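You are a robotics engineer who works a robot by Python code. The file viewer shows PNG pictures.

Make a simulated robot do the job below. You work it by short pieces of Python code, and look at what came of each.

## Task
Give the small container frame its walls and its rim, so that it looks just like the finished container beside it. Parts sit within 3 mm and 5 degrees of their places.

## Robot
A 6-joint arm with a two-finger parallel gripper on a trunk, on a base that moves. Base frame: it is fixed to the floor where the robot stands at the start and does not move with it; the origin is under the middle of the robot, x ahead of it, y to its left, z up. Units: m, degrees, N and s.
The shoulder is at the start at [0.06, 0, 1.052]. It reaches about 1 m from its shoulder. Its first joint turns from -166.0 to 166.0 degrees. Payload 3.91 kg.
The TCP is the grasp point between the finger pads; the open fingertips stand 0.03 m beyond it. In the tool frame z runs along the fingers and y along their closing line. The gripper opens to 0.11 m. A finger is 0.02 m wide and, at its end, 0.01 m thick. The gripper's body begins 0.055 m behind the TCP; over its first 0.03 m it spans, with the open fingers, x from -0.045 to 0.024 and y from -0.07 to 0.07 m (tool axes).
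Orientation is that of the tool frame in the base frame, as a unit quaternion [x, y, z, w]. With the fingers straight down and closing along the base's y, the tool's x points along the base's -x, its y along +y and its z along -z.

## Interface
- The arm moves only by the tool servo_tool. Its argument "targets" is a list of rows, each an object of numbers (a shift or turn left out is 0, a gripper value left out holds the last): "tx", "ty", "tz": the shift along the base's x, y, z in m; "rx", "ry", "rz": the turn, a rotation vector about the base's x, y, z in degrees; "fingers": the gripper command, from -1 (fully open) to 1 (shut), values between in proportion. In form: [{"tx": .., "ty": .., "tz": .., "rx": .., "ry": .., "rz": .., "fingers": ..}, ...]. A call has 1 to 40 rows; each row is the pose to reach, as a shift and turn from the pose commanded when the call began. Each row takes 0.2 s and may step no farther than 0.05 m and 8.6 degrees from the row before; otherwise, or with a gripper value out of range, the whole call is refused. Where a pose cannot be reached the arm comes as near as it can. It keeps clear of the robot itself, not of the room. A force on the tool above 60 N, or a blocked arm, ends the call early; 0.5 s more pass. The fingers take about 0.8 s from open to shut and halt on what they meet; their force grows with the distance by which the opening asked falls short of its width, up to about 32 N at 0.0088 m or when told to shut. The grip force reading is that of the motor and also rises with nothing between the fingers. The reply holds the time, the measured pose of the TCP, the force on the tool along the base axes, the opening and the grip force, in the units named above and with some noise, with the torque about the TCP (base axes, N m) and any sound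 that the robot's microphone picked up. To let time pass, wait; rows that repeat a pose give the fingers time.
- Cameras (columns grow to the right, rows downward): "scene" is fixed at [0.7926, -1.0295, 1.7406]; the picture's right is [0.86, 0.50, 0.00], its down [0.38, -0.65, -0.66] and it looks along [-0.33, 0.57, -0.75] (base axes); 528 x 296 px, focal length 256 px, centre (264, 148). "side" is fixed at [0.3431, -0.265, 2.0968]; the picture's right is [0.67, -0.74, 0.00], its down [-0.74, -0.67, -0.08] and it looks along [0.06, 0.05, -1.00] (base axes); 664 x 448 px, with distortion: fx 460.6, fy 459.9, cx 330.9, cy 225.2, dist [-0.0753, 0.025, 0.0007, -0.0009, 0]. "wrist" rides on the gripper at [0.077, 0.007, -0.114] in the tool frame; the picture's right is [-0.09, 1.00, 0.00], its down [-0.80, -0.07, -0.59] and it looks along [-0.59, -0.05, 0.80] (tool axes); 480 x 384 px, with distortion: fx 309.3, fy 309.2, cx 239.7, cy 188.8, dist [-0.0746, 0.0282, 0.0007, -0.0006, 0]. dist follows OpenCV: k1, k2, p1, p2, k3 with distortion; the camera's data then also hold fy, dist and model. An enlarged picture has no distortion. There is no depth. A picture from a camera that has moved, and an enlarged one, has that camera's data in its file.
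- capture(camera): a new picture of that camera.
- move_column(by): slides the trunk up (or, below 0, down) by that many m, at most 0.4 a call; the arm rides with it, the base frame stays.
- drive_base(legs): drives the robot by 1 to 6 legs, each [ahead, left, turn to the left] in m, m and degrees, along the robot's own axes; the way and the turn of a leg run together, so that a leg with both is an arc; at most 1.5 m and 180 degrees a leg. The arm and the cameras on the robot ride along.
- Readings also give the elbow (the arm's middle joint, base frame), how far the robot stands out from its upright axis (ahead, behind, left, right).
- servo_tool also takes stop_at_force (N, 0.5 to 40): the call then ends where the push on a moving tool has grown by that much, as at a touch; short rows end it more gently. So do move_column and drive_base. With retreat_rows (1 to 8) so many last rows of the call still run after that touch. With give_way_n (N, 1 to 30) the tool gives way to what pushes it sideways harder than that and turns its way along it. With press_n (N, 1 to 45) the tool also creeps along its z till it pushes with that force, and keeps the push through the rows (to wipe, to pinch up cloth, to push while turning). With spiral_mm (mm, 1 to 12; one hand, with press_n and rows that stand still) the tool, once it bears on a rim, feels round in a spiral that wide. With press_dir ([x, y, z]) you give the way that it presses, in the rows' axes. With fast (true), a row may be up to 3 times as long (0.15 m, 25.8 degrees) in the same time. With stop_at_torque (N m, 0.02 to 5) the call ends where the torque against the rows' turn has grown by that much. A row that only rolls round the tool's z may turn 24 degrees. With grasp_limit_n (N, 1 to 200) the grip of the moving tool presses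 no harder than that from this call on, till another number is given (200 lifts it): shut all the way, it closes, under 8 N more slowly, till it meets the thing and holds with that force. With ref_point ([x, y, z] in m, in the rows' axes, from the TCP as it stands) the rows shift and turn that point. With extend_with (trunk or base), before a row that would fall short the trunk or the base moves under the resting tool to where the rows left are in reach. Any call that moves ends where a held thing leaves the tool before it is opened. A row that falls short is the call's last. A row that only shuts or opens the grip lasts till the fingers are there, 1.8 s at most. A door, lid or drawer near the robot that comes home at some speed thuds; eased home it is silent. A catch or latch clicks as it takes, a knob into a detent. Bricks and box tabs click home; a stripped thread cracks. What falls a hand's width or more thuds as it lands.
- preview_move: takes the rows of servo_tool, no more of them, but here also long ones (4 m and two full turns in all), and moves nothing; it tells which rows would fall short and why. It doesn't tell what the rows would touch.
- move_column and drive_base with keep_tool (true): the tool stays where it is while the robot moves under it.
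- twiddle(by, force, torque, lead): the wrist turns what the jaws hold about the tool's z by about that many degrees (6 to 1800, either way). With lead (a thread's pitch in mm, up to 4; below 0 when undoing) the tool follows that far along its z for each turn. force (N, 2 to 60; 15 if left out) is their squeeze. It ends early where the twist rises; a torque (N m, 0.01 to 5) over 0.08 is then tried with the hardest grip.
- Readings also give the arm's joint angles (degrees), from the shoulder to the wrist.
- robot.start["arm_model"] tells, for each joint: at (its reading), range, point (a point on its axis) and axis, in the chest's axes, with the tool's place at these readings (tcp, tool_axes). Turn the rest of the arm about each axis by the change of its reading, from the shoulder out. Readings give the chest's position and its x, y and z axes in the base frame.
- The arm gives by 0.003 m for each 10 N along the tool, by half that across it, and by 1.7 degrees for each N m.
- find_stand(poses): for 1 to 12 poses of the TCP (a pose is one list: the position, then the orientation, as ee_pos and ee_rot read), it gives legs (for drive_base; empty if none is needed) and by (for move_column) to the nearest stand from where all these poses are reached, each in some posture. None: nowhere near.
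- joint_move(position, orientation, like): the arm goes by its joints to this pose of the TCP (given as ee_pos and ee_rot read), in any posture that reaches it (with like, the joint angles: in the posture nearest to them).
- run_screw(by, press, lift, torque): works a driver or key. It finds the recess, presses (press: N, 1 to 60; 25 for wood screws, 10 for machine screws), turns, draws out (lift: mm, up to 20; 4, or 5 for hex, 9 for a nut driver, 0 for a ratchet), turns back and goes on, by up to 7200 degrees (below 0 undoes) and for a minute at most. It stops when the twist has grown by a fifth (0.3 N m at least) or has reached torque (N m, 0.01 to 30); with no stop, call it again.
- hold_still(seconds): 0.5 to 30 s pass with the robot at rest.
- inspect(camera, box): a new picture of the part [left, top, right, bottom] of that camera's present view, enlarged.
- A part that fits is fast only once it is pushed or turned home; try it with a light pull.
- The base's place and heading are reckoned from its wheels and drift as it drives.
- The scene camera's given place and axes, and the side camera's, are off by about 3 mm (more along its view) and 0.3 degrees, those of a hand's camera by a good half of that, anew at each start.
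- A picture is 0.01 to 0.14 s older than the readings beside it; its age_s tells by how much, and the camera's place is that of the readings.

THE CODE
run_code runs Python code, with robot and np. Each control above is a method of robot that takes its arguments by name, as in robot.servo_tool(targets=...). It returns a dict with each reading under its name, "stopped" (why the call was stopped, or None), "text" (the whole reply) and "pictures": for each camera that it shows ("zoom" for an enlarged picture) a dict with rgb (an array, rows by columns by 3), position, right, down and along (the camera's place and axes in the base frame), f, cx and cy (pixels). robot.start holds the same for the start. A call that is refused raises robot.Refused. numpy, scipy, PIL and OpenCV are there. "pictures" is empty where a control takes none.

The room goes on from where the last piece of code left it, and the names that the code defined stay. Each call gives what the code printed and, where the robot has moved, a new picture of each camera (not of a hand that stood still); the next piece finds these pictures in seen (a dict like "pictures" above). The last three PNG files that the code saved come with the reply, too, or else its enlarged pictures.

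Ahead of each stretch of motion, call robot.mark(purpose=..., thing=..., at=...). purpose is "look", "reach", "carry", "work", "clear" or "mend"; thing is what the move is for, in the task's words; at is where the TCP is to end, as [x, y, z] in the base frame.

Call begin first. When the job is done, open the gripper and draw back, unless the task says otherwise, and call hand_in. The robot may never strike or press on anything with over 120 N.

Request:
begin()

```text
The code runs in /workdir/runs/start0.
time_s: 0.0
ee_pos: [0.0338, -0.4476, 1.1755]
ee_rot: [0.001, 1.0, 0.001, -0.001]
wrist_force: [-0.4, -0.1, -0.9]
moment: [-0.01, 0.0, -0.04]
grip_width: 0.1102
finger_force: 0.1
joint angles: [85.0, 18.8, 0.0, 78.2, 0.0, 83.0, -85.0]
elbow: [0.0674, -0.0902, 1.4743]
trunk travel left (down, up): [-0.467, 0.073]
robot x, y, heading: [0.0018, -0.004, -0.1]
stands out: [0.28, 0.28, 0.28, 0.518]
chest position: [-0.0003, -0.0014, 1.0523]
chest axes: [[1.0, 0.0, 0.0005], [0.0, 1.0, 0.0013], [-0.0005, -0.0013, 1.0]]
at 0 s; pictures: scene, wrist, side
```

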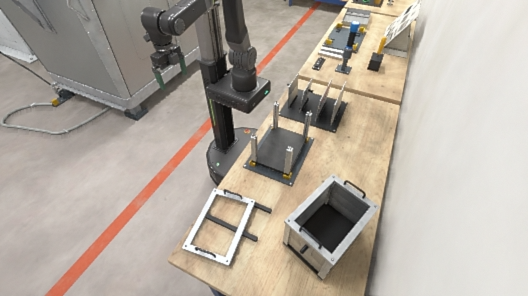

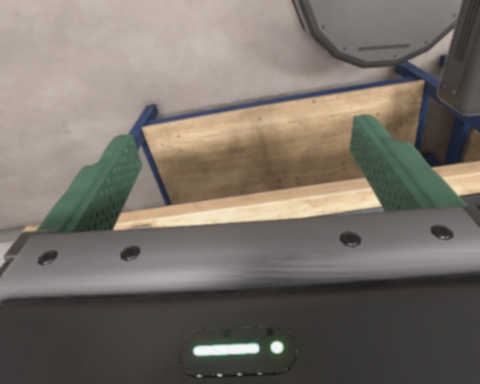

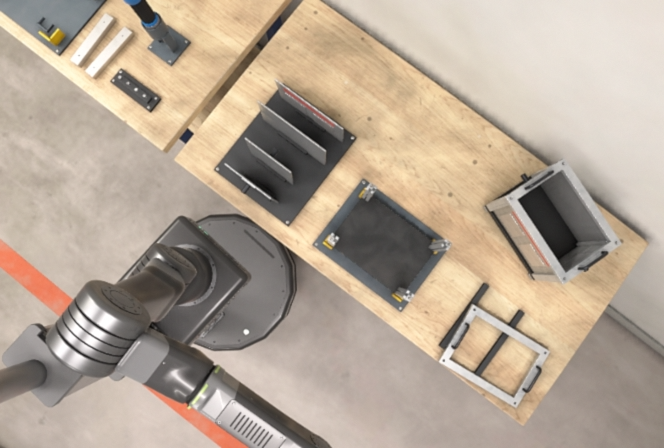

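```python
print(robot.start.keys())
print(robot.start['arm_model'])
for k,v in robot.start['pictures'].items():
    print(k,{a:b for a,b in v.items() if a!='rgb'})
r=robot.inspect(camera='side',box=[200,70,370,235])
print(r['text'])
r=robot.inspect(camera='side',box=[300,165,465,325])
r=robot.inspect(camera='side',box=[470,145,640,300])
```

```text
dict_keys(['stopped', 'text', 'time_s', 'ee_pos', 'ee_rot', 'wrist_force', 'moment', 'grip_width', 'finger_force', 'joint angles', 'elbow', 'trunk travel left (down, up)', 'robot x, y, heading', 'stands out', 'chest position', 'chest axes', 'pictures', 'arm_model'])
{'at': [84.97, 18.84, 0.0, 78.17, 0.0, 82.97, -84.97], 'range': [[-164.0, 164.0], [-84.0, 118.0], [0.0, 0.0], [2.0, 152.0], [-164.0, 164.0], [-115.0, 115.0], [-172.0, 172.0]], 'point': [[0.0604, 0.0011, -0.1799], [0.0605, 0.0014, 0.0001], [0.0642, -0.04, 0.1222], [0.0687, -0.0893, 0.4233], [0.0782, -0.1972, 0.3598], [0.0346, -0.445, 0.3302], [0.0346, -0.4451, 0.2602]], 'axis': [[-0.0005, -0.0013, -1.0], [0.9962, 0.0876, -0.0006], [0.0, 0.0, 0.0], [0.9962, 0.0876, -0.0006], [0.0869, -0.9889, -0.1208], [0.9962, 0.0876, -0.0007], [-0.0005, -0.0016, -1.0]], 'slides': [False, False, False, False, False, False, False], 'tcp': [0.0345, -0.4453, 0.1252], 'tool_axes': [[-1.0, 0.0001, 0.0005], [0.0001, 1.0, -0.0016], [-0.0005, -0.0016, -1.0]]}
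scene {'position': array([ 0.7926, -1.0295,  1.7406]), 'right': array([0.8641, 0.5032, 0.    ]), 'down': array([ 0.3768, -0.647 , -0.6629]), 'along': array([-0.3336,  0.5728, -0.7487]), 'f': 255.8, 'cx': 264.0, 'cy': 148.0, 'age_s': 0.026}
wrist {'position': array([-0.0433, -0.4412,  1.2908]), 'right': array([8.860e-02, 9.961e-01, 9.000e-04]), 'down': array([ 0.8005, -0.0717,  0.595 ]), 'along': array([ 0.5927, -0.052 , -0.8037]), 'f': 309.3, 'cx': 239.7, 'cy': 188.8, 'fy': 309.2, 'dist': array([-0.0746,  0.0282,  0.0007, -0.0006,  0.    ]), 'model': 'radial', 'age_s': 0.04}
side {'position': array([ 0.3431, -0.265 ,  2.0968]), 'right': array([ 0.6734, -0.7393,  0.    ]), 'down': array([-0.7368, -0.6712, -0.0812]), 'along': array([ 0.06  ,  0.0547, -0.9967]), 'f': 460.6, 'cx': 330.9, 'cy': 225.2, 'fy': 459.9, 'dist': array([-0.0753,  0.025 ,  0.0007, -0.0009,  0.    ]), 'model': 'radial', 'age_s': 0.04}
2.67 times; it has an f, cx and cy of its own
at 0 s; pictures: 002_zoom.png, 003_zoom.png, 004_zoom.png
```

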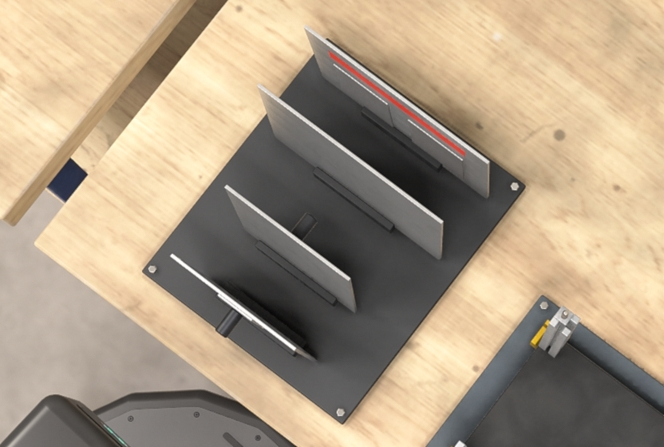

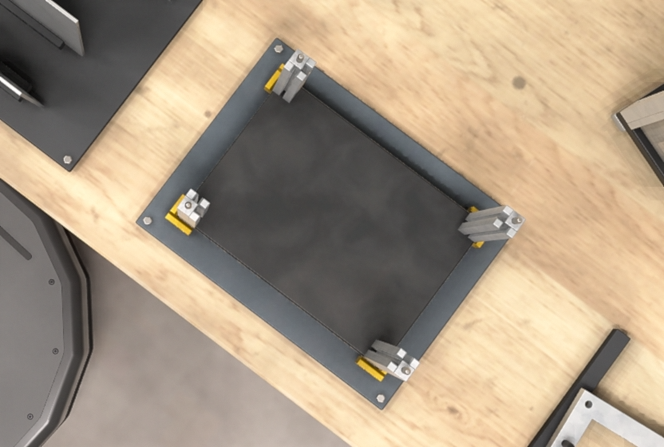

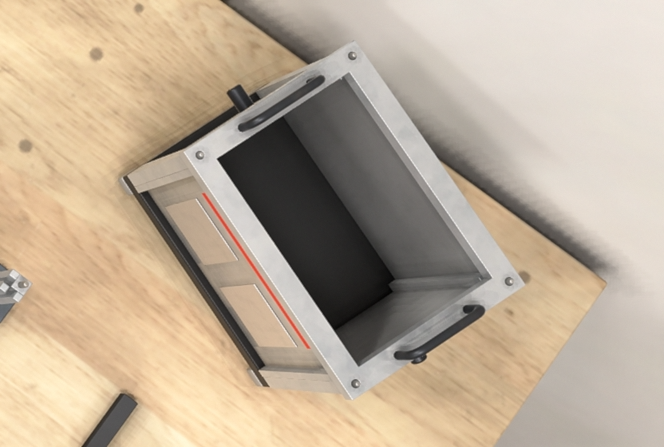

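```python
r=robot.inspect(camera='scene',box=[270,65,360,140])
r=robot.inspect(camera='scene',box=[235,100,325,195])
r=robot.inspect(camera='scene',box=[275,165,385,290])
```

```text
at 0 s; pictures: 005_zoom.png, 006_zoom.png, 007_zoom.png
```

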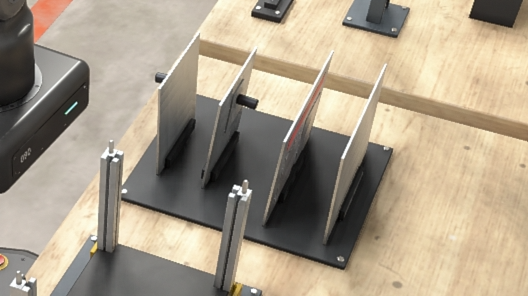

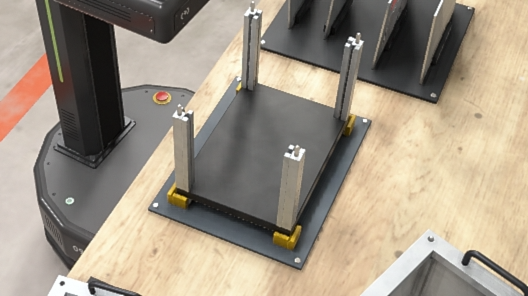

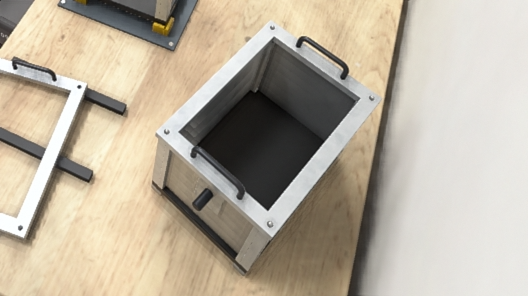

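```python
r=robot.inspect(camera='scene',box=[170,175,285,280])
r=robot.inspect(camera='side',box=[425,275,565,415])
r=robot.inspect(camera='scene',box=[150,0,440,296])
```

```text
at 0 s; pictures: 008_zoom.png, 009_zoom.png, 010_zoom.png
```

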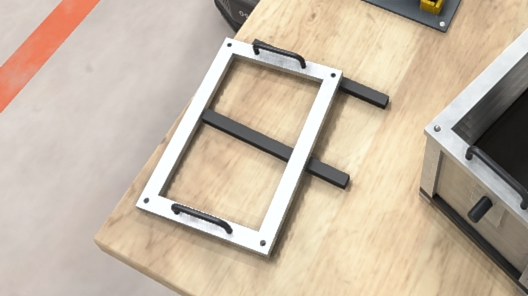

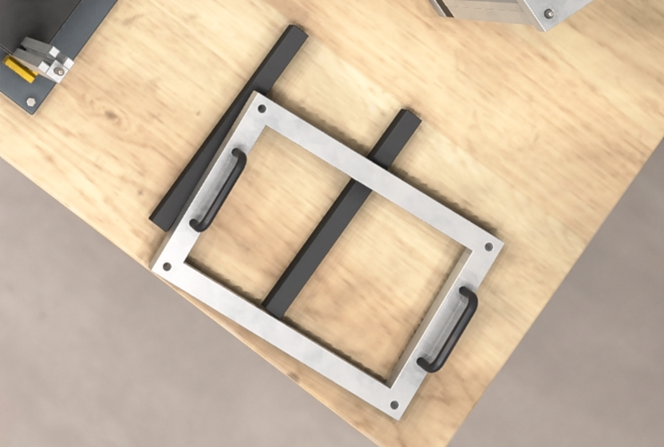

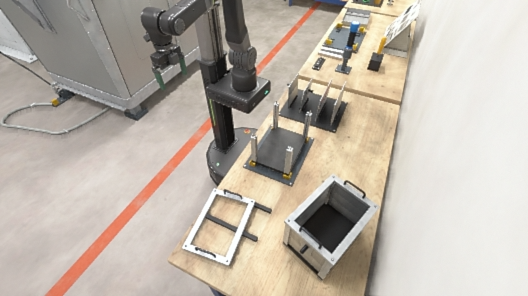

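```python
import cv2, numpy as np
from PIL import Image, ImageDraw
from scipy.spatial.transform import Rotation as Rot
Z={}
def zoom(name,cam,box):
    r=robot.inspect(camera=cam,box=box)
    p=r['pictures']['zoom']; Z[name]=p
    return p
def ray(p,u,v):
    if 'dist' in p and p.get('dist') is not None:
        K=np.array([[p['f'],0,p['cx']],[0,p.get('fy',p['f']),p['cy']],[0,0,1]])
        xy=cv2.undistortPoints(np.array([[[u,v]]],float),K,np.array(p['dist']))[0,0]
    else:
        xy=np.array([(u-p['cx'])/p['f'],(v-p['cy'])/p.get('fy',p['f'])])
    d=np.array(p['right'])*xy[0]+np.array(p['down'])*xy[1]+np.array(p['along'])
    return np.array(p['position']),d/np.linalg.norm(d)
def proj(p,X):
    X=np.atleast_2d(np.array(X,float))-p['position']
    c=np.stack([X@p['right'],X@p['down'],X@p['along']],1)
    x=c[:,0]/c[:,2];y=c[:,1]/c[:,2]
    if 'dist' in p and p.get('dist') is not None:
        k1,k2,p1,p2,k3=p['dist'];r2=x*x+y*y
        g=1+k1*r2+k2*r2*r2+k3*r2**3
        x,y=x*g+2*p1*x*y+p2*(r2+2*x*x),y*g+p1*(r2+2*y*y)+2*p2*x*y
    return np.stack([x*p['f']+p['cx'],y*p.get('fy',p['f'])+p['cy']],1)
def atz(p,u,v,z):
    o,d=ray(p,u,v); return o+d*(z-o[2])/d[2]
def tri(*obs):
    A=np.zeros((3,3));b=np.zeros(3);rs=[]
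    for p,u,v in obs:
        o,d=ray(p,u,v);M=np.eye(3)-np.outer(d,d);A+=M;b+=M@o;rs.append((o,M))
    X=np.linalg.solve(A,b)
    return X,[float(np.linalg.norm(M@(X-o))) for o,M in rs]
np.set_printoptions(precision=4,suppress=True)
p=zoom('fin_side1','side',[480,150,590,225]);print({a:b for a,b in p.items() if a!='rgb'},p['rgb'].shape)
zoom('fin_side2','side',[480,205,600,290])
zoom('fin_scene','scene',[278,215,366,285])
```

```text
{'position': array([ 0.3431, -0.265 ,  2.0968]), 'right': array([ 0.6734, -0.7393,  0.    ]), 'down': array([-0.7368, -0.6712, -0.0812]), 'along': array([ 0.06  ,  0.0547, -0.9967]), 'f': 2646.2, 'cx': -864.0, 'cy': 446.4, 'age_s': 0.04} (447, 664, 3)
at 0 s; pictures: 011_zoom.png, 012_zoom.png, 013_zoom.png
```

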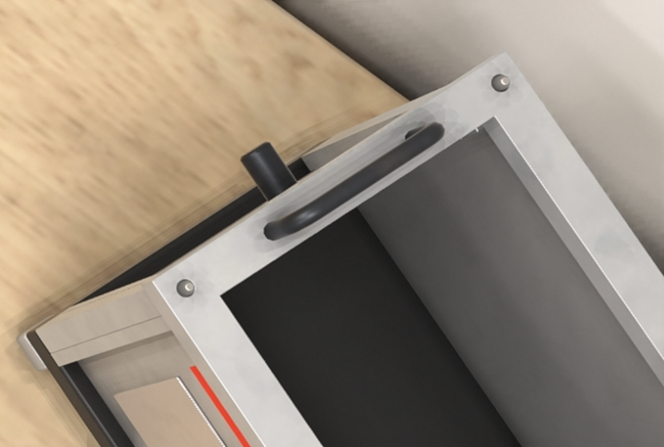

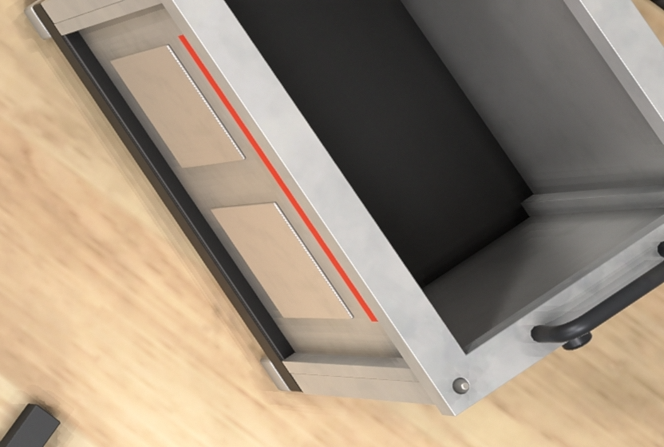

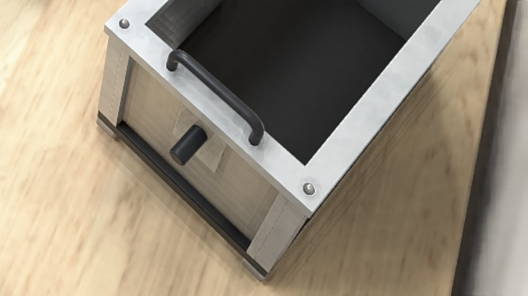

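```python
zoom('rack_side1','side',[255,72,365,172])
zoom('rack_side2','side',[210,130,320,230])
zoom('rack_scene','scene',[280,72,355,132])
```

```text
at 0 s; pictures: 014_zoom.png, 015_zoom.png, 016_zoom.png
```

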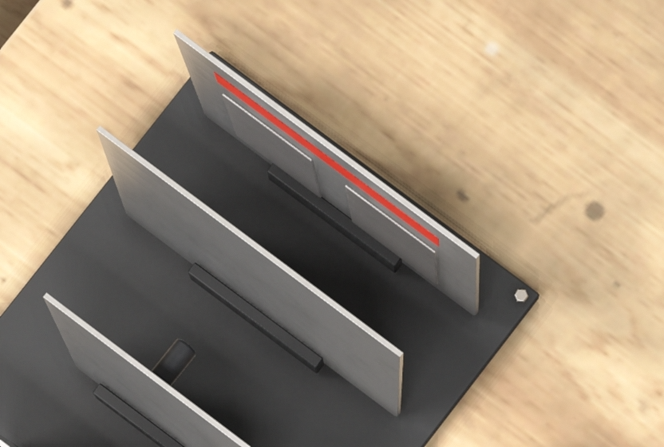

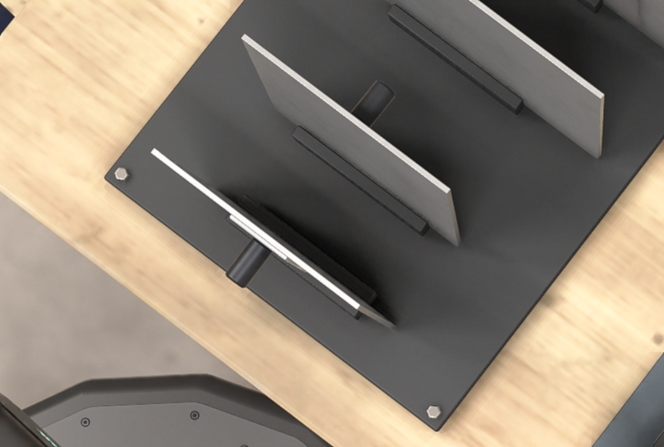

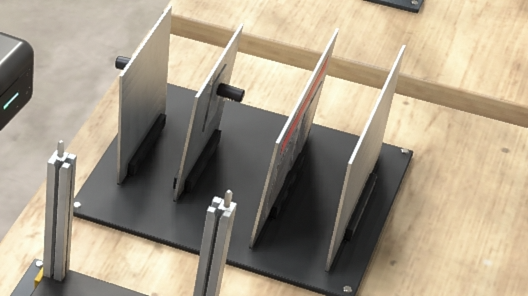

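```python
zoom('fr_side1','side',[310,175,420,255])
zoom('fr_side2','side',[355,230,465,315])
zoom('fr_scene','scene',[240,100,328,150])
```

```text
at 0 s; pictures: 017_zoom.png, 018_zoom.png, 019_zoom.png
```

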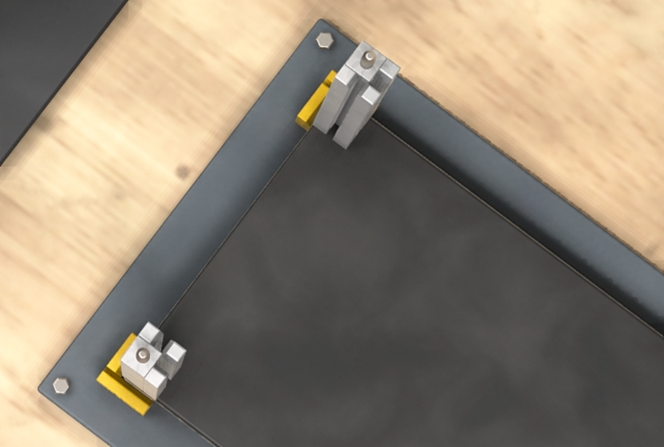

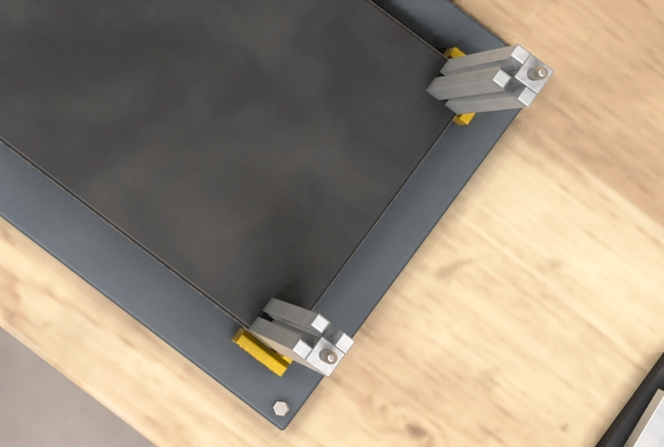

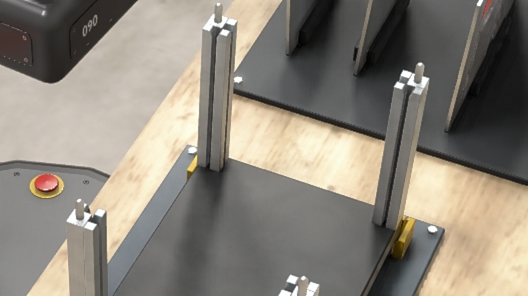

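```python
S1,S2,SC=Z['fr_side1'],Z['fr_side2'],Z['fr_scene']
print('A',tri((S1,143,355),(SC,218,5)))
print('B',tri((S1,371,57),(SC,420,66)))
print('C',tri((S2,541,73),(SC,303,279)))
print('D',tri((S2,331,357),(SC,79,202)))
print('bolt A',tri((S1,61,385),(SC,192,150)))
print('bolt B',tri((S1,324,40),(SC,432,229)))
R1,R2,RC=Z['rack_side1'],Z['rack_side2'],Z['rack_scene']
print('w4 +y',tri((R1,177,33),(RC,404,45)))
print('w4 -y',tri((R1,478,254),(RC,350,163)))
print('w3 +y',tri((R1,100,129),(RC,337,30)))
print('w3 -y',tri((R1,402,353),(RC,272,142)))
print('w2 +y',tri((R2,244,37),(RC,241,25)))
print('w2 -y',tri((R2,450,190),(RC,194,97)))
print('w1 +y',tri((R2,153,151),(RC,171,1)))
print('w1 -y',tri((R2,358,306),(RC,120,76)))
print('w4 bottom -y',tri((R1,476,314),(RC,329,269)))
print('w3 bottom -y',tri((R1,399,414),(RC,252,246)))
print('rack bolts',tri((R1,521,295),(RC,347,289)), tri((R2,433,412),(RC,77,204)))
```

```text
A (array([ 0.3857, -0.2275,  1.0382]), [0.0015692337028301584, 0.0015692337028301838])
B (array([ 0.5422, -0.2141,  1.0365]), [0.001287995628415032, 0.0012879956284150755])
C (array([ 0.5612, -0.4396,  1.0381]), [0.000928428905252218, 0.0009284289052523421])
D (array([ 0.4057, -0.4532,  1.0388]), [0.0010019894427471573, 0.0010019894427470396])
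bolt A (array([ 0.3548, -0.2018,  0.8554]), [0.0010466359700074907, 0.0010466359700075346])
bolt B (array([ 0.5667, -0.1829,  0.8531]), [0.0007746145734689576, 0.0007746145734688574])
w4 +y (array([0.5884, 0.1465, 0.9902]), [0.0017779054823588007, 0.0017779054823587053])
w4 -y (array([ 0.6072, -0.065 ,  0.9914]), [0.0007132359027056907, 0.000713235902705525])
w3 +y (array([0.5186, 0.1413, 0.9882]), [0.0014067175534246547, 0.0014067175534242826])
w3 -y (array([ 0.5348, -0.0728,  0.993 ]), [0.0014821967577370687, 0.0014821967577371073])
w2 +y (array([0.4282, 0.098 , 0.9891]), [0.0013373491596743287, 0.0013373491596741856])
w2 -y (array([ 0.4405, -0.046 ,  0.9927]), [2.607544657995678e-05, 2.6075446579929612e-05])
w1 +y (array([0.3488, 0.0892, 0.9974]), [0.0026289994888205534, 0.002628999488820443])
w1 -y (array([ 0.3607, -0.0517,  0.9924]), [0.001273929481825745, 0.0012739294818257885])
w4 bottom -y (array([ 0.6119, -0.0646,  0.857 ]), [0.002698591396136456, 0.002698591396136417])
w3 bottom -y (array([ 0.5321, -0.0721,  0.8575]), [0.002077349724527622, 0.002077349724527631])
rack bolts (array([ 0.6386, -0.0777,  0.8534]), [0.0006012079527460776, 0.0006012079527459635]) (array([ 0.3461, -0.1037,  0.857 ]), [0.001647107143415599, 0.001647107143415721])
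at 0 s; pictures: none, as the robot has not moved
```

```python
def crop(p,box,s):
    im=Image.fromarray(p['rgb']).crop(box); return im.resize((im.width*s,im.height*s),Image.BICUBIC)
def sheet(ims,name,cols=2):
    w=max(i.width for i in ims);h=max(i.height for i in ims)
    rows=(len(ims)+cols-1)//cols
    o=Image.new('RGB',(w*cols,h*rows))
    for k,i in enumerate(ims):o.paste(i,((k%cols)*w,(k//cols)*h))
    o.save(name)
a=zoom('pA','side',[318,228,346,254]);b=zoom('pB','side',[355,178,383,204]);c=zoom('pC','side',[426,234,454,260]);d=zoom('pD','side',[390,282,418,308])
print(a['f'],a['rgb'].shape)
sheet([Image.fromarray(x['rgb']) for x in (a,b,d,c)],'posts.png')
a=zoom('sA','scene',[268,98,286,114]);b=zoom('sB','scene',[300,108,318,124]);c=zoom('sC','scene',[280,142,298,158]);d=zoom('sD','scene',[245,130,263,146])
print(a['f'],a['rgb'].shape)
sheet([Image.fromarray(x['rgb']) for x in (a,b,d,c)],'posts2.png')
```

```text
6931.0 (447, 664, 3)
4092.7 (296, 528, 3)
at 0 s; pictures: posts.png, posts2.png
```

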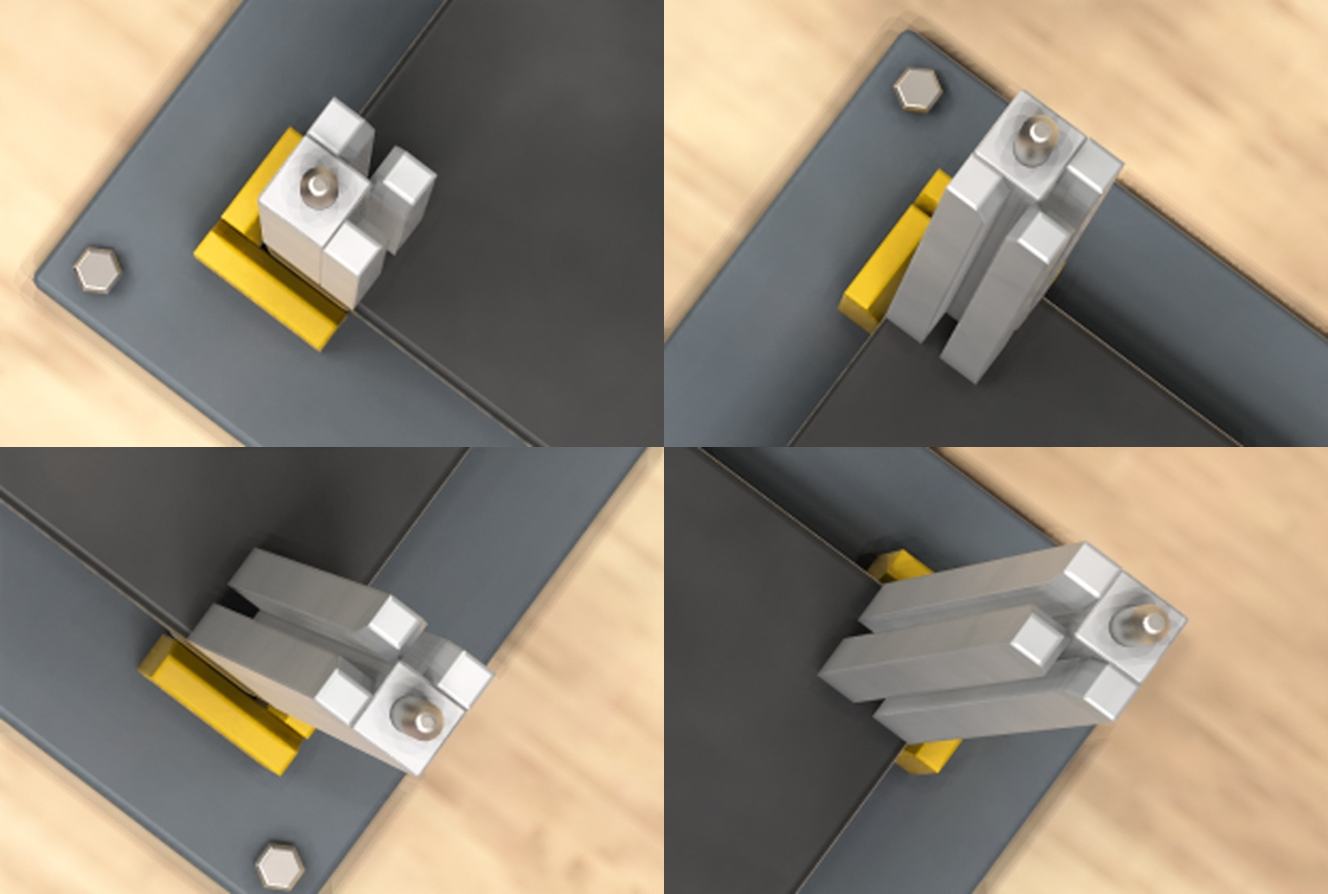

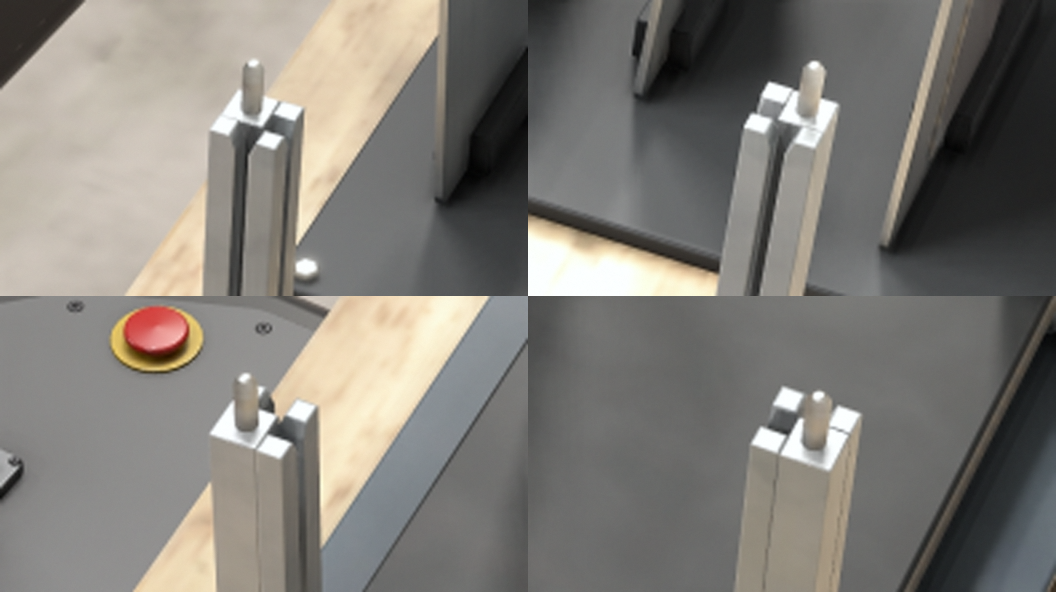

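```python
a=zoom('rim_s1','side',[432,278,512,338]);b=zoom('rim_s2','side',[490,305,560,385]);c=zoom('rim_s3','side',[430,325,500,385]);d=zoom('rim_s4','side',[485,360,555,415])
sheet([Image.fromarray(x['rgb']) for x in (a,b,c,d)],'rim1.png')
a=zoom('rim_c1','scene',[205,182,245,212]);b=zoom('rim_c2','scene',[235,188,275,218]);c=zoom('rim_c3','scene',[176,230,216,260]);d=zoom('rim_c4','scene',[210,230,262,272])
sheet([Image.fromarray(x['rgb']) for x in (a,b,c,d)],'rim2.png')
```

```text
at 0 s; pictures: rim1.png, rim2.png
```

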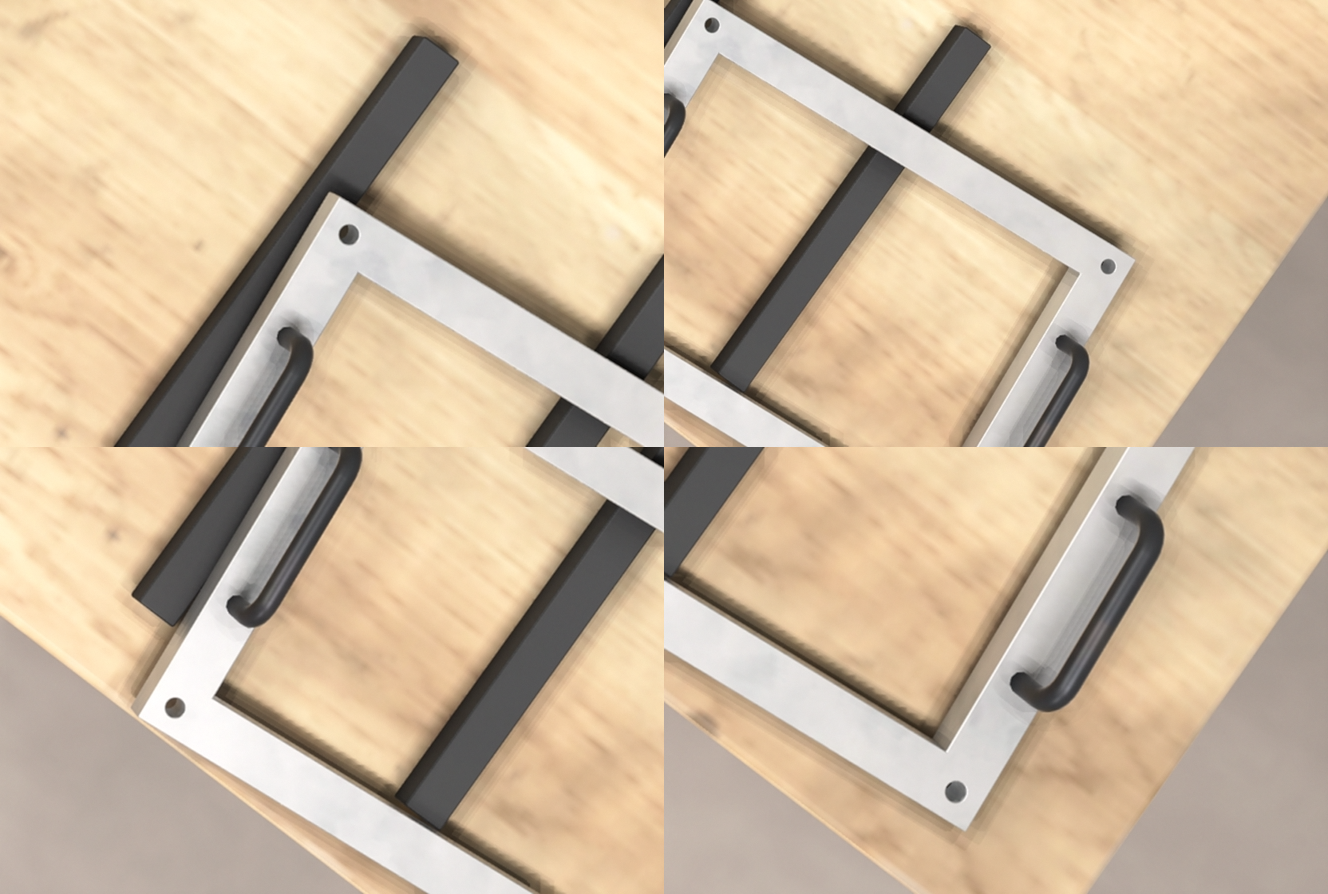

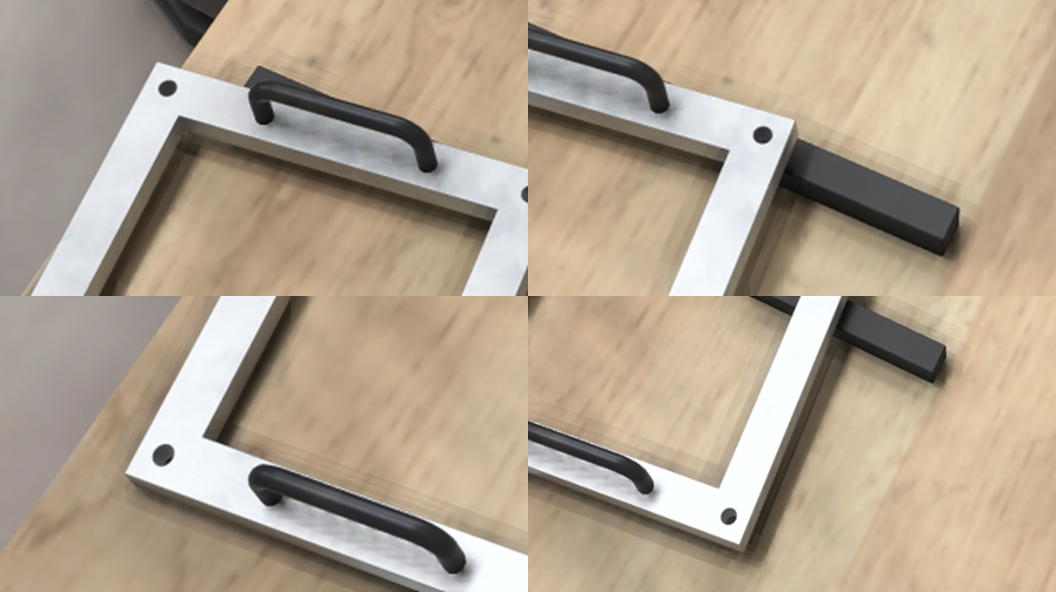

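```python
pairs={}
pairs['hB']=(('rim_s1',348.5,234.5),('rim_c2',762-528,134))
pairs['hC']=(('rim_s2',1107.5-664,266.5),('rim_c4',728.5-528,516-296))
pairs['hA']=(('rim_s3',174.5,707.5-447),('rim_c1',167.5,88))
pairs['hD']=(('rim_s4',955.5-664,791-447),('rim_c3',163,454.5-296))
pairs['oB']=(('rim_s1',339,196),('rim_c2',795-528,120))
pairs['oC']=(('rim_s2',1135-664,260),('rim_c4',741-528,544-296))
pairs['oA']=(('rim_s3',139,716-447),('rim_c1',157,62))
pairs['oD']=(('rim_s4',964-664,830-447),('rim_c3',126,472-296))
pairs['iB']=(('rim_s1',358,273),('rim_c2',730-528,150))
pairs['iC']=(('rim_s2',1080-664,273),('rim_c4',720-528,488-296))
pairs['iA']=(('rim_s3',213,697-447),('rim_c1',178,116))
pairs['iD']=(('rim_s4',947-664,751-447),('rim_c3',203,437-296))
pairs['bar1']=(('rim_s1',458,63),('rim_c2',941-528,237))
pairs['bar2']=(('rim_s2',990-664,46),('rim_c4',935-528,368-296))
pairs['pinA']=(('pA',320,186),('sA',253,62))
pairs['pinB']=(('pB',376,132),('sB',286,64))
pairs['pinC']=(('pC',489,176),('sC',291,98))
pairs['pinD']=(('pD',425,274),('sD',245,79))
pairs['cA']=(('pA',260,199),('sA',243,87))
pairs['cB']=(('pB',1023-664,90),('sB',838-528,103))
pairs['cC']=(('pC',1187-664,620-447),('sC',830-528,471-296))
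pairs['cD']=(('pD',419,776-447),('sD',211,432-296))
P={}
for k,(a,b) in pairs.items():
    X,e=tri((Z[a[0]],a[1],a[2]),(Z[b[0]],b[1],b[2]));P[k]=X;print(k,X,round(e[0]*1000,1))
for s in ('h','o','i','pin','c'):
    print(s,[round(1000*np.linalg.norm(P[s+a]-P[s+b]),1) for a,b in ('AB','DC','AD','BC','AC','BD')])
```

```text
hB [ 0.5062 -0.6289  0.8806] 0.3
hC [ 0.5491 -0.851   0.8703] 0.2
hA [ 0.353  -0.6581  0.8728] 0.6
hD [ 0.3961 -0.88    0.8633] 0.1
oB [ 0.5141 -0.6174  0.8808] 0.1
oC [ 0.5608 -0.8584  0.8705] 0.3
oA [ 0.342  -0.6506  0.873 ] 0.5
oD [ 0.3884 -0.8909  0.8622] 0.1
iB [ 0.4986 -0.6405  0.8794] 0.6
iC [ 0.5379 -0.8429  0.8702] 0.1
iA [ 0.3648 -0.6662  0.8729] 0.2
iD [ 0.4043 -0.8686  0.8643] 0.0
bar1 [ 0.5825 -0.6235  0.8623] 0.1
bar2 [ 0.5934 -0.7419  0.8639] 0.6
pinA [ 0.3859 -0.2274  1.0395] 1.7
pinB [ 0.5418 -0.2135  1.0381] 1.3
pinC [ 0.5613 -0.4395  1.0395] 1.0
pinD [ 0.4056 -0.4528  1.0408] 1.2
cA [ 0.3793 -0.2211  1.0239] 2.2
cB [ 0.548  -0.2063  1.022 ] 1.3
cC [ 0.5687 -0.4458  1.023 ] 1.0
cD [ 0.3998 -0.4604  1.0249] 1.4
h [np.float64(156.2), np.float64(155.9), np.float64(226.2), np.float64(226.4), np.float64(275.0), np.float64(274.7)]
o [np.float64(175.5), np.float64(175.7), np.float64(245.0), np.float64(245.8), np.float64(301.9), np.float64(301.6)]
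i [np.float64(136.3), np.float64(136.2), np.float64(206.4), np.float64(206.3), np.float64(247.3), np.float64(247.2)]
pin [np.float64(156.5), np.float64(156.4), np.float64(226.3), np.float64(226.8), np.float64(275.2), np.float64(275.4)]
c [np.float64(169.3), np.float64(169.5), np.float64(240.2), np.float64(240.4), np.float64(293.9), np.float64(294.2)]
at 0 s; pictures: none, as the robot has not moved
```

```python
names=[]
bx={'w4l':(279,83),'w4r':(343,128),'w3l':(262,105),'w3r':(326,152),'w2l':(247,139),'w2r':(292,173)}
ims=[]
for k,(u,v) in bx.items():
    p=zoom(k,'side',[u-20,v-12,u+20,v+16]);ims.append(Image.fromarray(p['rgb']))
sheet(ims,'w_a.png')
ims=[]
for k,b in {'w1l':[218,153,262,195],'w1r':[245,175,289,210],'w2k':[255,135,295,170],'w4m':[290,92,334,128]}.items():
    p=zoom(k,'side',b);ims.append(Image.fromarray(p['rgb']))
sheet(ims,'w_b.png')
ims=[]
for k,b in {'c1':[281,72,321,100],'c2':[308,74,352,104],'c3':[282,92,322,120],'c4':[308,98,348,130]}.items():
    p=zoom(k,'scene',b);ims.append(Image.fromarray(p['rgb']))
sheet(ims,'w_c.png')
```

```text
at 0 s; pictures: w_a.png, w_b.png, w_c.png
```

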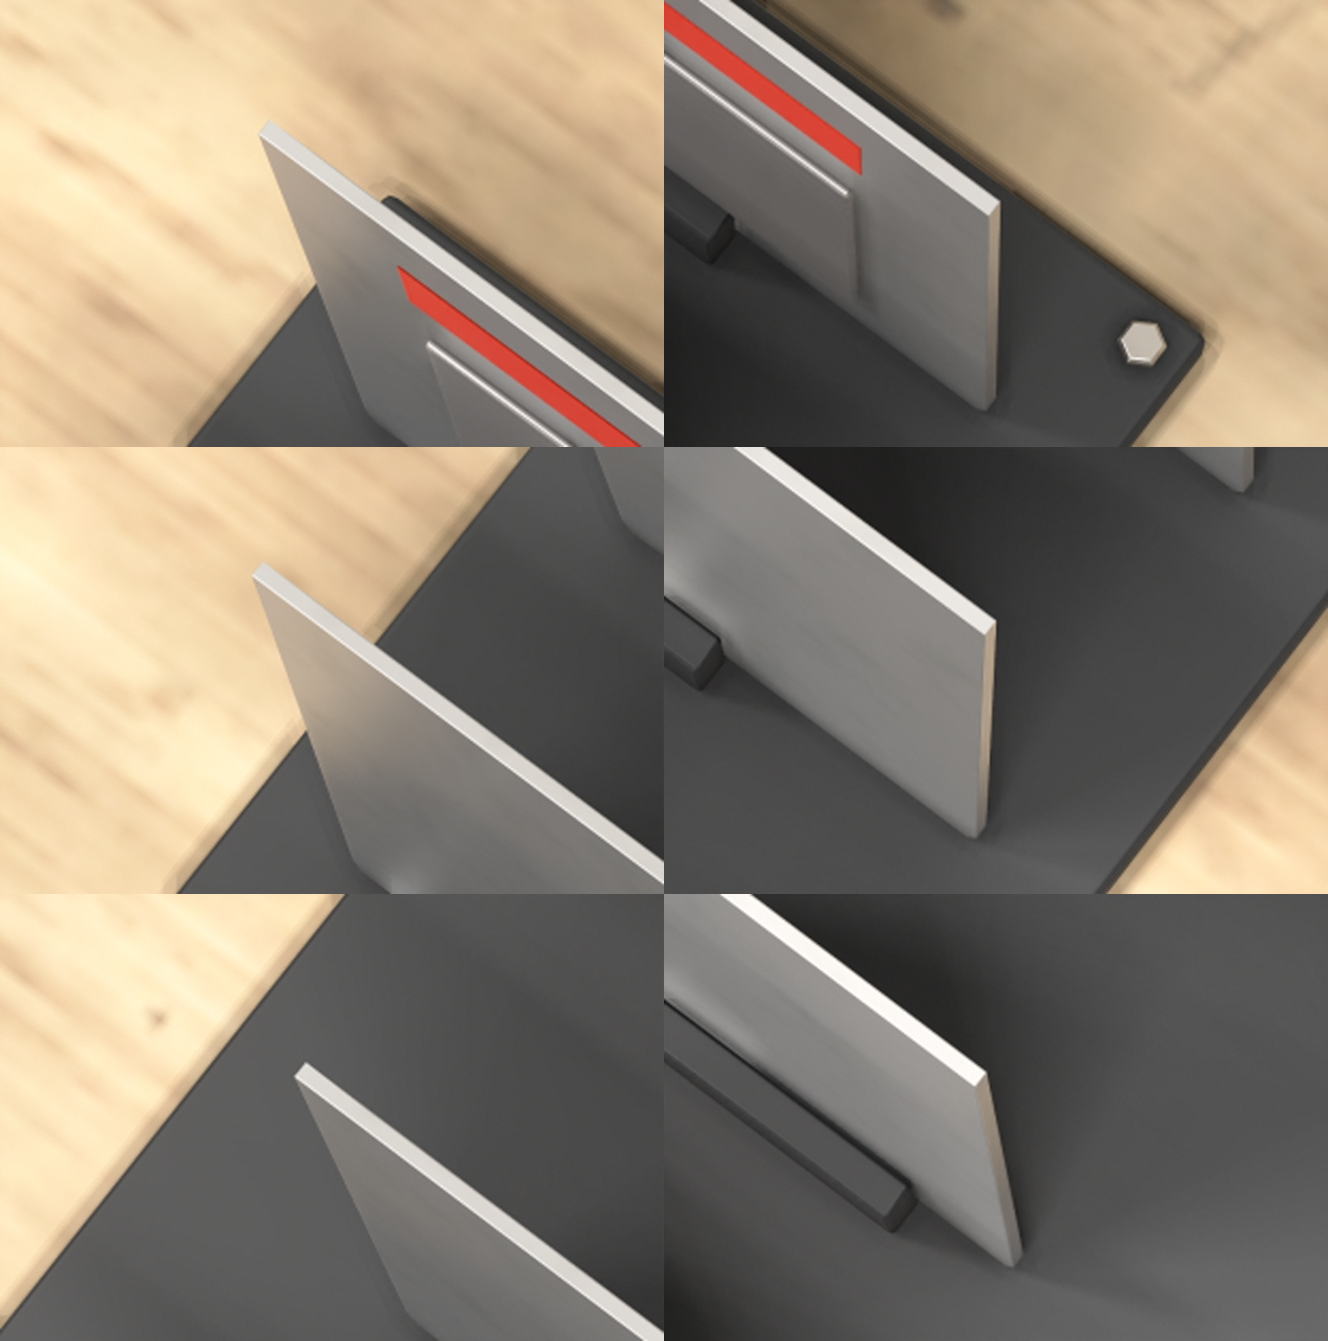

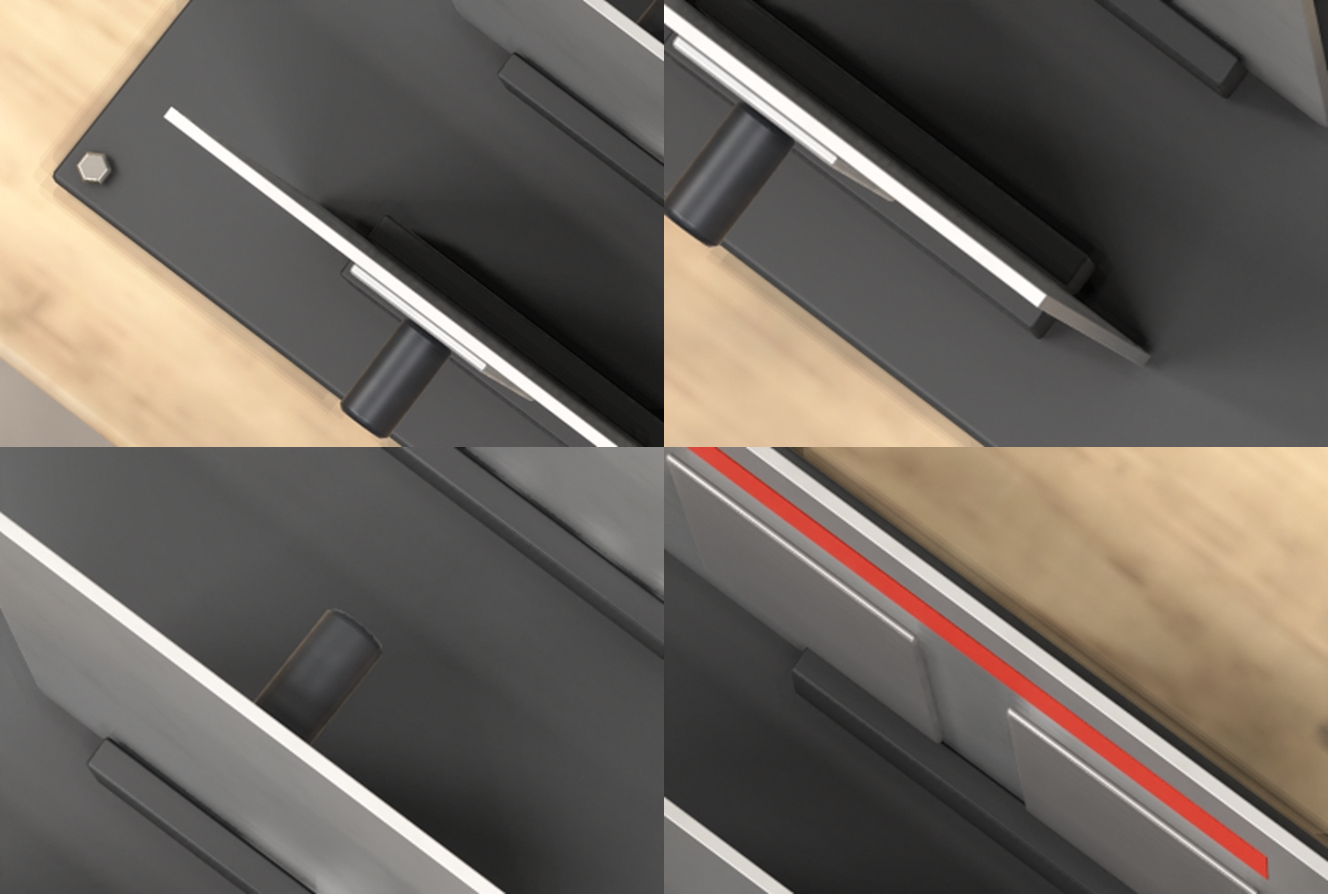

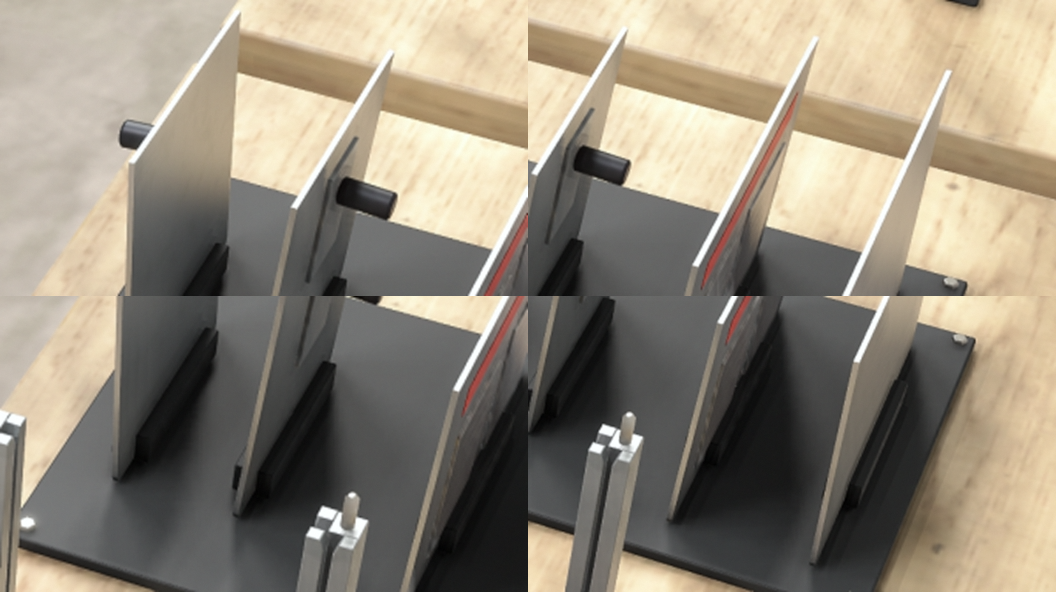

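```python
wp={}
wp['w4l']=(('w4l',264.5,128),('c2',947.5-528,72))
wp['w4r']=(('w4r',994-664,208),('c4',858-528,360-296))
wp['w3l']=(('w3l',258,569.5-447),('c2',814-528,39))
wp['w3r']=(('w3r',990.5-664,628-447),('c2',696-528,265))
wp['w2l']=(('w2l',300,1069.5-894),('c1',391,53))
wp['w2r']=(('w2r',981-664,1079.5-894),('c1',293,208.5))
wp['w1l']=(('w1l',168,112),('c1',237,13))
wp['w1r']=(('w1r',1042-664,301),('c1',132.5,162))
wp['w4rb']=(('w4r',991-664,405),('c4',814-528,563-296))
wp['w3rb']=(('w3r',981-664,833-447),('c4',672-528,519-296))
wp['w2rb']=(('w2r',1018-664,1261-894),('c3',238,517-296))
wp['w1rb']=(('w1r',1148-664,361),('c3',116,480-296))
wp['k2']=(('w2k',356,629-447),('c1',391,206))
wp['k1']=(('w1l',363,422),('c1',123,133))
for k,(a,b) in wp.items():
    X,e=tri((Z[a[0]],a[1],a[2]),(Z[b[0]],b[1],b[2]));P[k]=X;print(k,X,round(e[0]*1000,1))
for w in ('w1','w2','w3','w4'):
    l=atz(Z[wp[w+'l'][0][0]],*wp[w+'l'][0][1:],0.992);r=atz(Z[wp[w+'r'][0][0]],*wp[w+'r'][0][1:],0.992)
    d=l-r;print(w,(l+r)/2,np.linalg.norm(d),np.degrees(np.arctan2(-d[0],d[1])))
th=np.radians(4.9);U=np.array([np.cos(th),np.sin(th),0]);V=np.array([-np.sin(th),np.cos(th),0]);EZ=np.array([0,0,1.])
# post A details in (u,v) from outer corner
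c0=atz(Z['pA'],260,199,1.0235)
for n,(u,v) in dict(core_u=(306,137),core_in=(369,183),core_v=(322,246),lipu1=(335,97),lipu2=(362,116),lipu3=(333,153),in1=(411,160),in2=(438,175),in3=(411,205),in4=(386,183),lipv1=(356,274),lipv2=(381,250),lipv3=(345,221)).items():
    X=atz(Z['pA'],u,v,1.0235)-c0;print(n,round(X@U*1000,1),round(X@V*1000,1))
# wall thickness
print(np.linalg.norm(atz(Z['w3r'],985-664,635-447,.992)-atz(Z['w3r'],996-664,621-447,.992)))
# plate top on w2: in plane of wall outer face
def onplane(p,u,v,X0,n):
    o,d=ray(p,u,v);return o+d*((X0-o)@n)/(d@n)
print('plate w2',[onplane(Z['c1'],u,v,P['w2r']+U*0.004,U) for u,v in ((357,137),(330,178),(309,281))])
print('panel w4',[onplane(Z['w4m'],u-664,v-447,P['w4r']-U*0.003,U) for u,v in ((913,638),(1010,711),(1268,858),(1267,879))])
```

```text
w4l [0.5883 0.1484 0.9882] 1.2
w4r [ 0.607  -0.0654  0.9921] 1.8
w3l [0.5181 0.1422 0.9884] 1.2
w3r [ 0.5369 -0.0718  0.9922] 1.6
w2l [0.4285 0.0991 0.9889] 1.6
w2r [ 0.4409 -0.045   0.9917] 1.4
w1l [0.3483 0.0916 0.9899] 1.8
w1r [ 0.3611 -0.0519  0.9931] 2.1
w4rb [ 0.6119 -0.065   0.8552] 1.7
w3rb [ 0.532  -0.072   0.8558] 2.2
w2rb [ 0.4335 -0.0449  0.8542] 2.0
w1rb [ 0.3687 -0.0511  0.8552] 1.9
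k2 [0.4638 0.0294 0.9548] 1.2
k1 [0.3251 0.0168 0.9558] 1.6
w1 [0.353  0.0187 0.992 ] 0.14326785302888426 5.047910645577943
w2 [0.4332 0.0258 0.992 ] 0.14351560016757378 5.101929929588984
w3 [0.5259 0.0339 0.992 ] 0.21363743842792457 5.090470257379582
w4 [0.5958 0.0401 0.992 ] 0.21343949225628314 5.111594182290589
core_u 12.0 0.2
core_in 12.2 -11.9
core_v 0.1 -12.1
lipu1 19.6 0.4
lipu2 19.8 -4.7
lipu3 12.5 -4.6
in1 19.0 -14.9
in2 19.7 -19.6
in3 13.5 -19.1
in4 13.8 -14.0
lipv1 -0.2 -18.9
lipv2 5.1 -19.7
lipv3 5.3 -12.5
0.0029138062863001027
plate w2 [array([0.437 , 0.0464, 0.9748]), array([0.4405, 0.0055, 0.9775]), array([ 0.4415, -0.0052,  0.9245])]
panel w4 [array([0.5938, 0.053 , 0.944 ]), array([0.596 , 0.0273, 0.9438]), array([ 0.6018, -0.0404,  0.9757]), array([ 0.6018, -0.0403,  0.9609])]
at 0 s; pictures: none, as the robot has not moved
```

```python
for i in range(5):
    r=robot.capture(camera='wrist');p=r['pictures']['wrist'];print(p['position'],p['along'],p['right'])
print(r['text'],r.keys())
def Ryaw(yaw): return Rot.from_euler('z',yaw,degrees=True)*Rot.from_quat([0,1,0,0])
cmd={'p':np.array(robot.start['ee_pos']),'R':Rot.from_quat(robot.start['ee_rot']),'f':-1.0}
def row(p,R,f=None,base=None):
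    b=base or cmd
    d=np.array(p)-b['p'];rv=(R*b['R'].inv()).as_rotvec(degrees=True)
    o=dict(tx=float(d[0]),ty=float(d[1]),tz=float(d[2]),rx=float(rv[0]),ry=float(rv[1]),rz=float(rv[2]))
    if f is not None:o['fingers']=float(f)
    return o
poses=[((0.36,-0.34,1.24),5),((0.52,-0.11,1.23),95),((0.6,0.04,1.05),95),((0.6,0.04,0.99),95),((0.6,0.04,1.18),95),((0.4,-0.34,1.18),95),((0.4,-0.34,1.02),95),((0.4,-0.34,1.1),95),((0.36,0.02,1.1),95),((0.36,0.02,1.0),95),((0.46,-0.22,1.19),5),((0.46,-0.22,1.03),5),((0.48,-0.44,1.19),5),((0.48,-0.44,1.03),5),((0.53,-0.74,1.0),100),((0.53,-0.74,0.89),100)]
r=robot.preview_move(targets=[row(p,Ryaw(y)) for p,y in poses]);print(r['text'])
```

```text
[-0.0433 -0.4412  1.2908] [ 0.5927 -0.052  -0.8037] [0.0886 0.9961 0.0009]
[-0.0433 -0.4412  1.2908] [ 0.5927 -0.052  -0.8037] [0.0886 0.9961 0.0009]
[-0.0433 -0.4412  1.2908] [ 0.5927 -0.052  -0.8037] [0.0886 0.9961 0.0009]
[-0.0433 -0.4412  1.2908] [ 0.5927 -0.052  -0.8037] [0.0886 0.9961 0.0009]
[-0.0433 -0.4412  1.2908] [ 0.5927 -0.052  -0.8037] [0.0886 0.9961 0.0009]
taken dict_keys(['stopped', 'text', 'taken', 'pictures'])
would fall short: row 15, 16 (row 15: joint 3 at its end (1 is at the shoulder); short by 0.112 m and 35.0 degrees; no clear posture reaches the last pose from here; it does with the base 0.0 m ahead and -0.2 to the left; with extend_with the robot looks for a place from which the rows are in reach)
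at 0 s; pictures: scene, wrist, side
```

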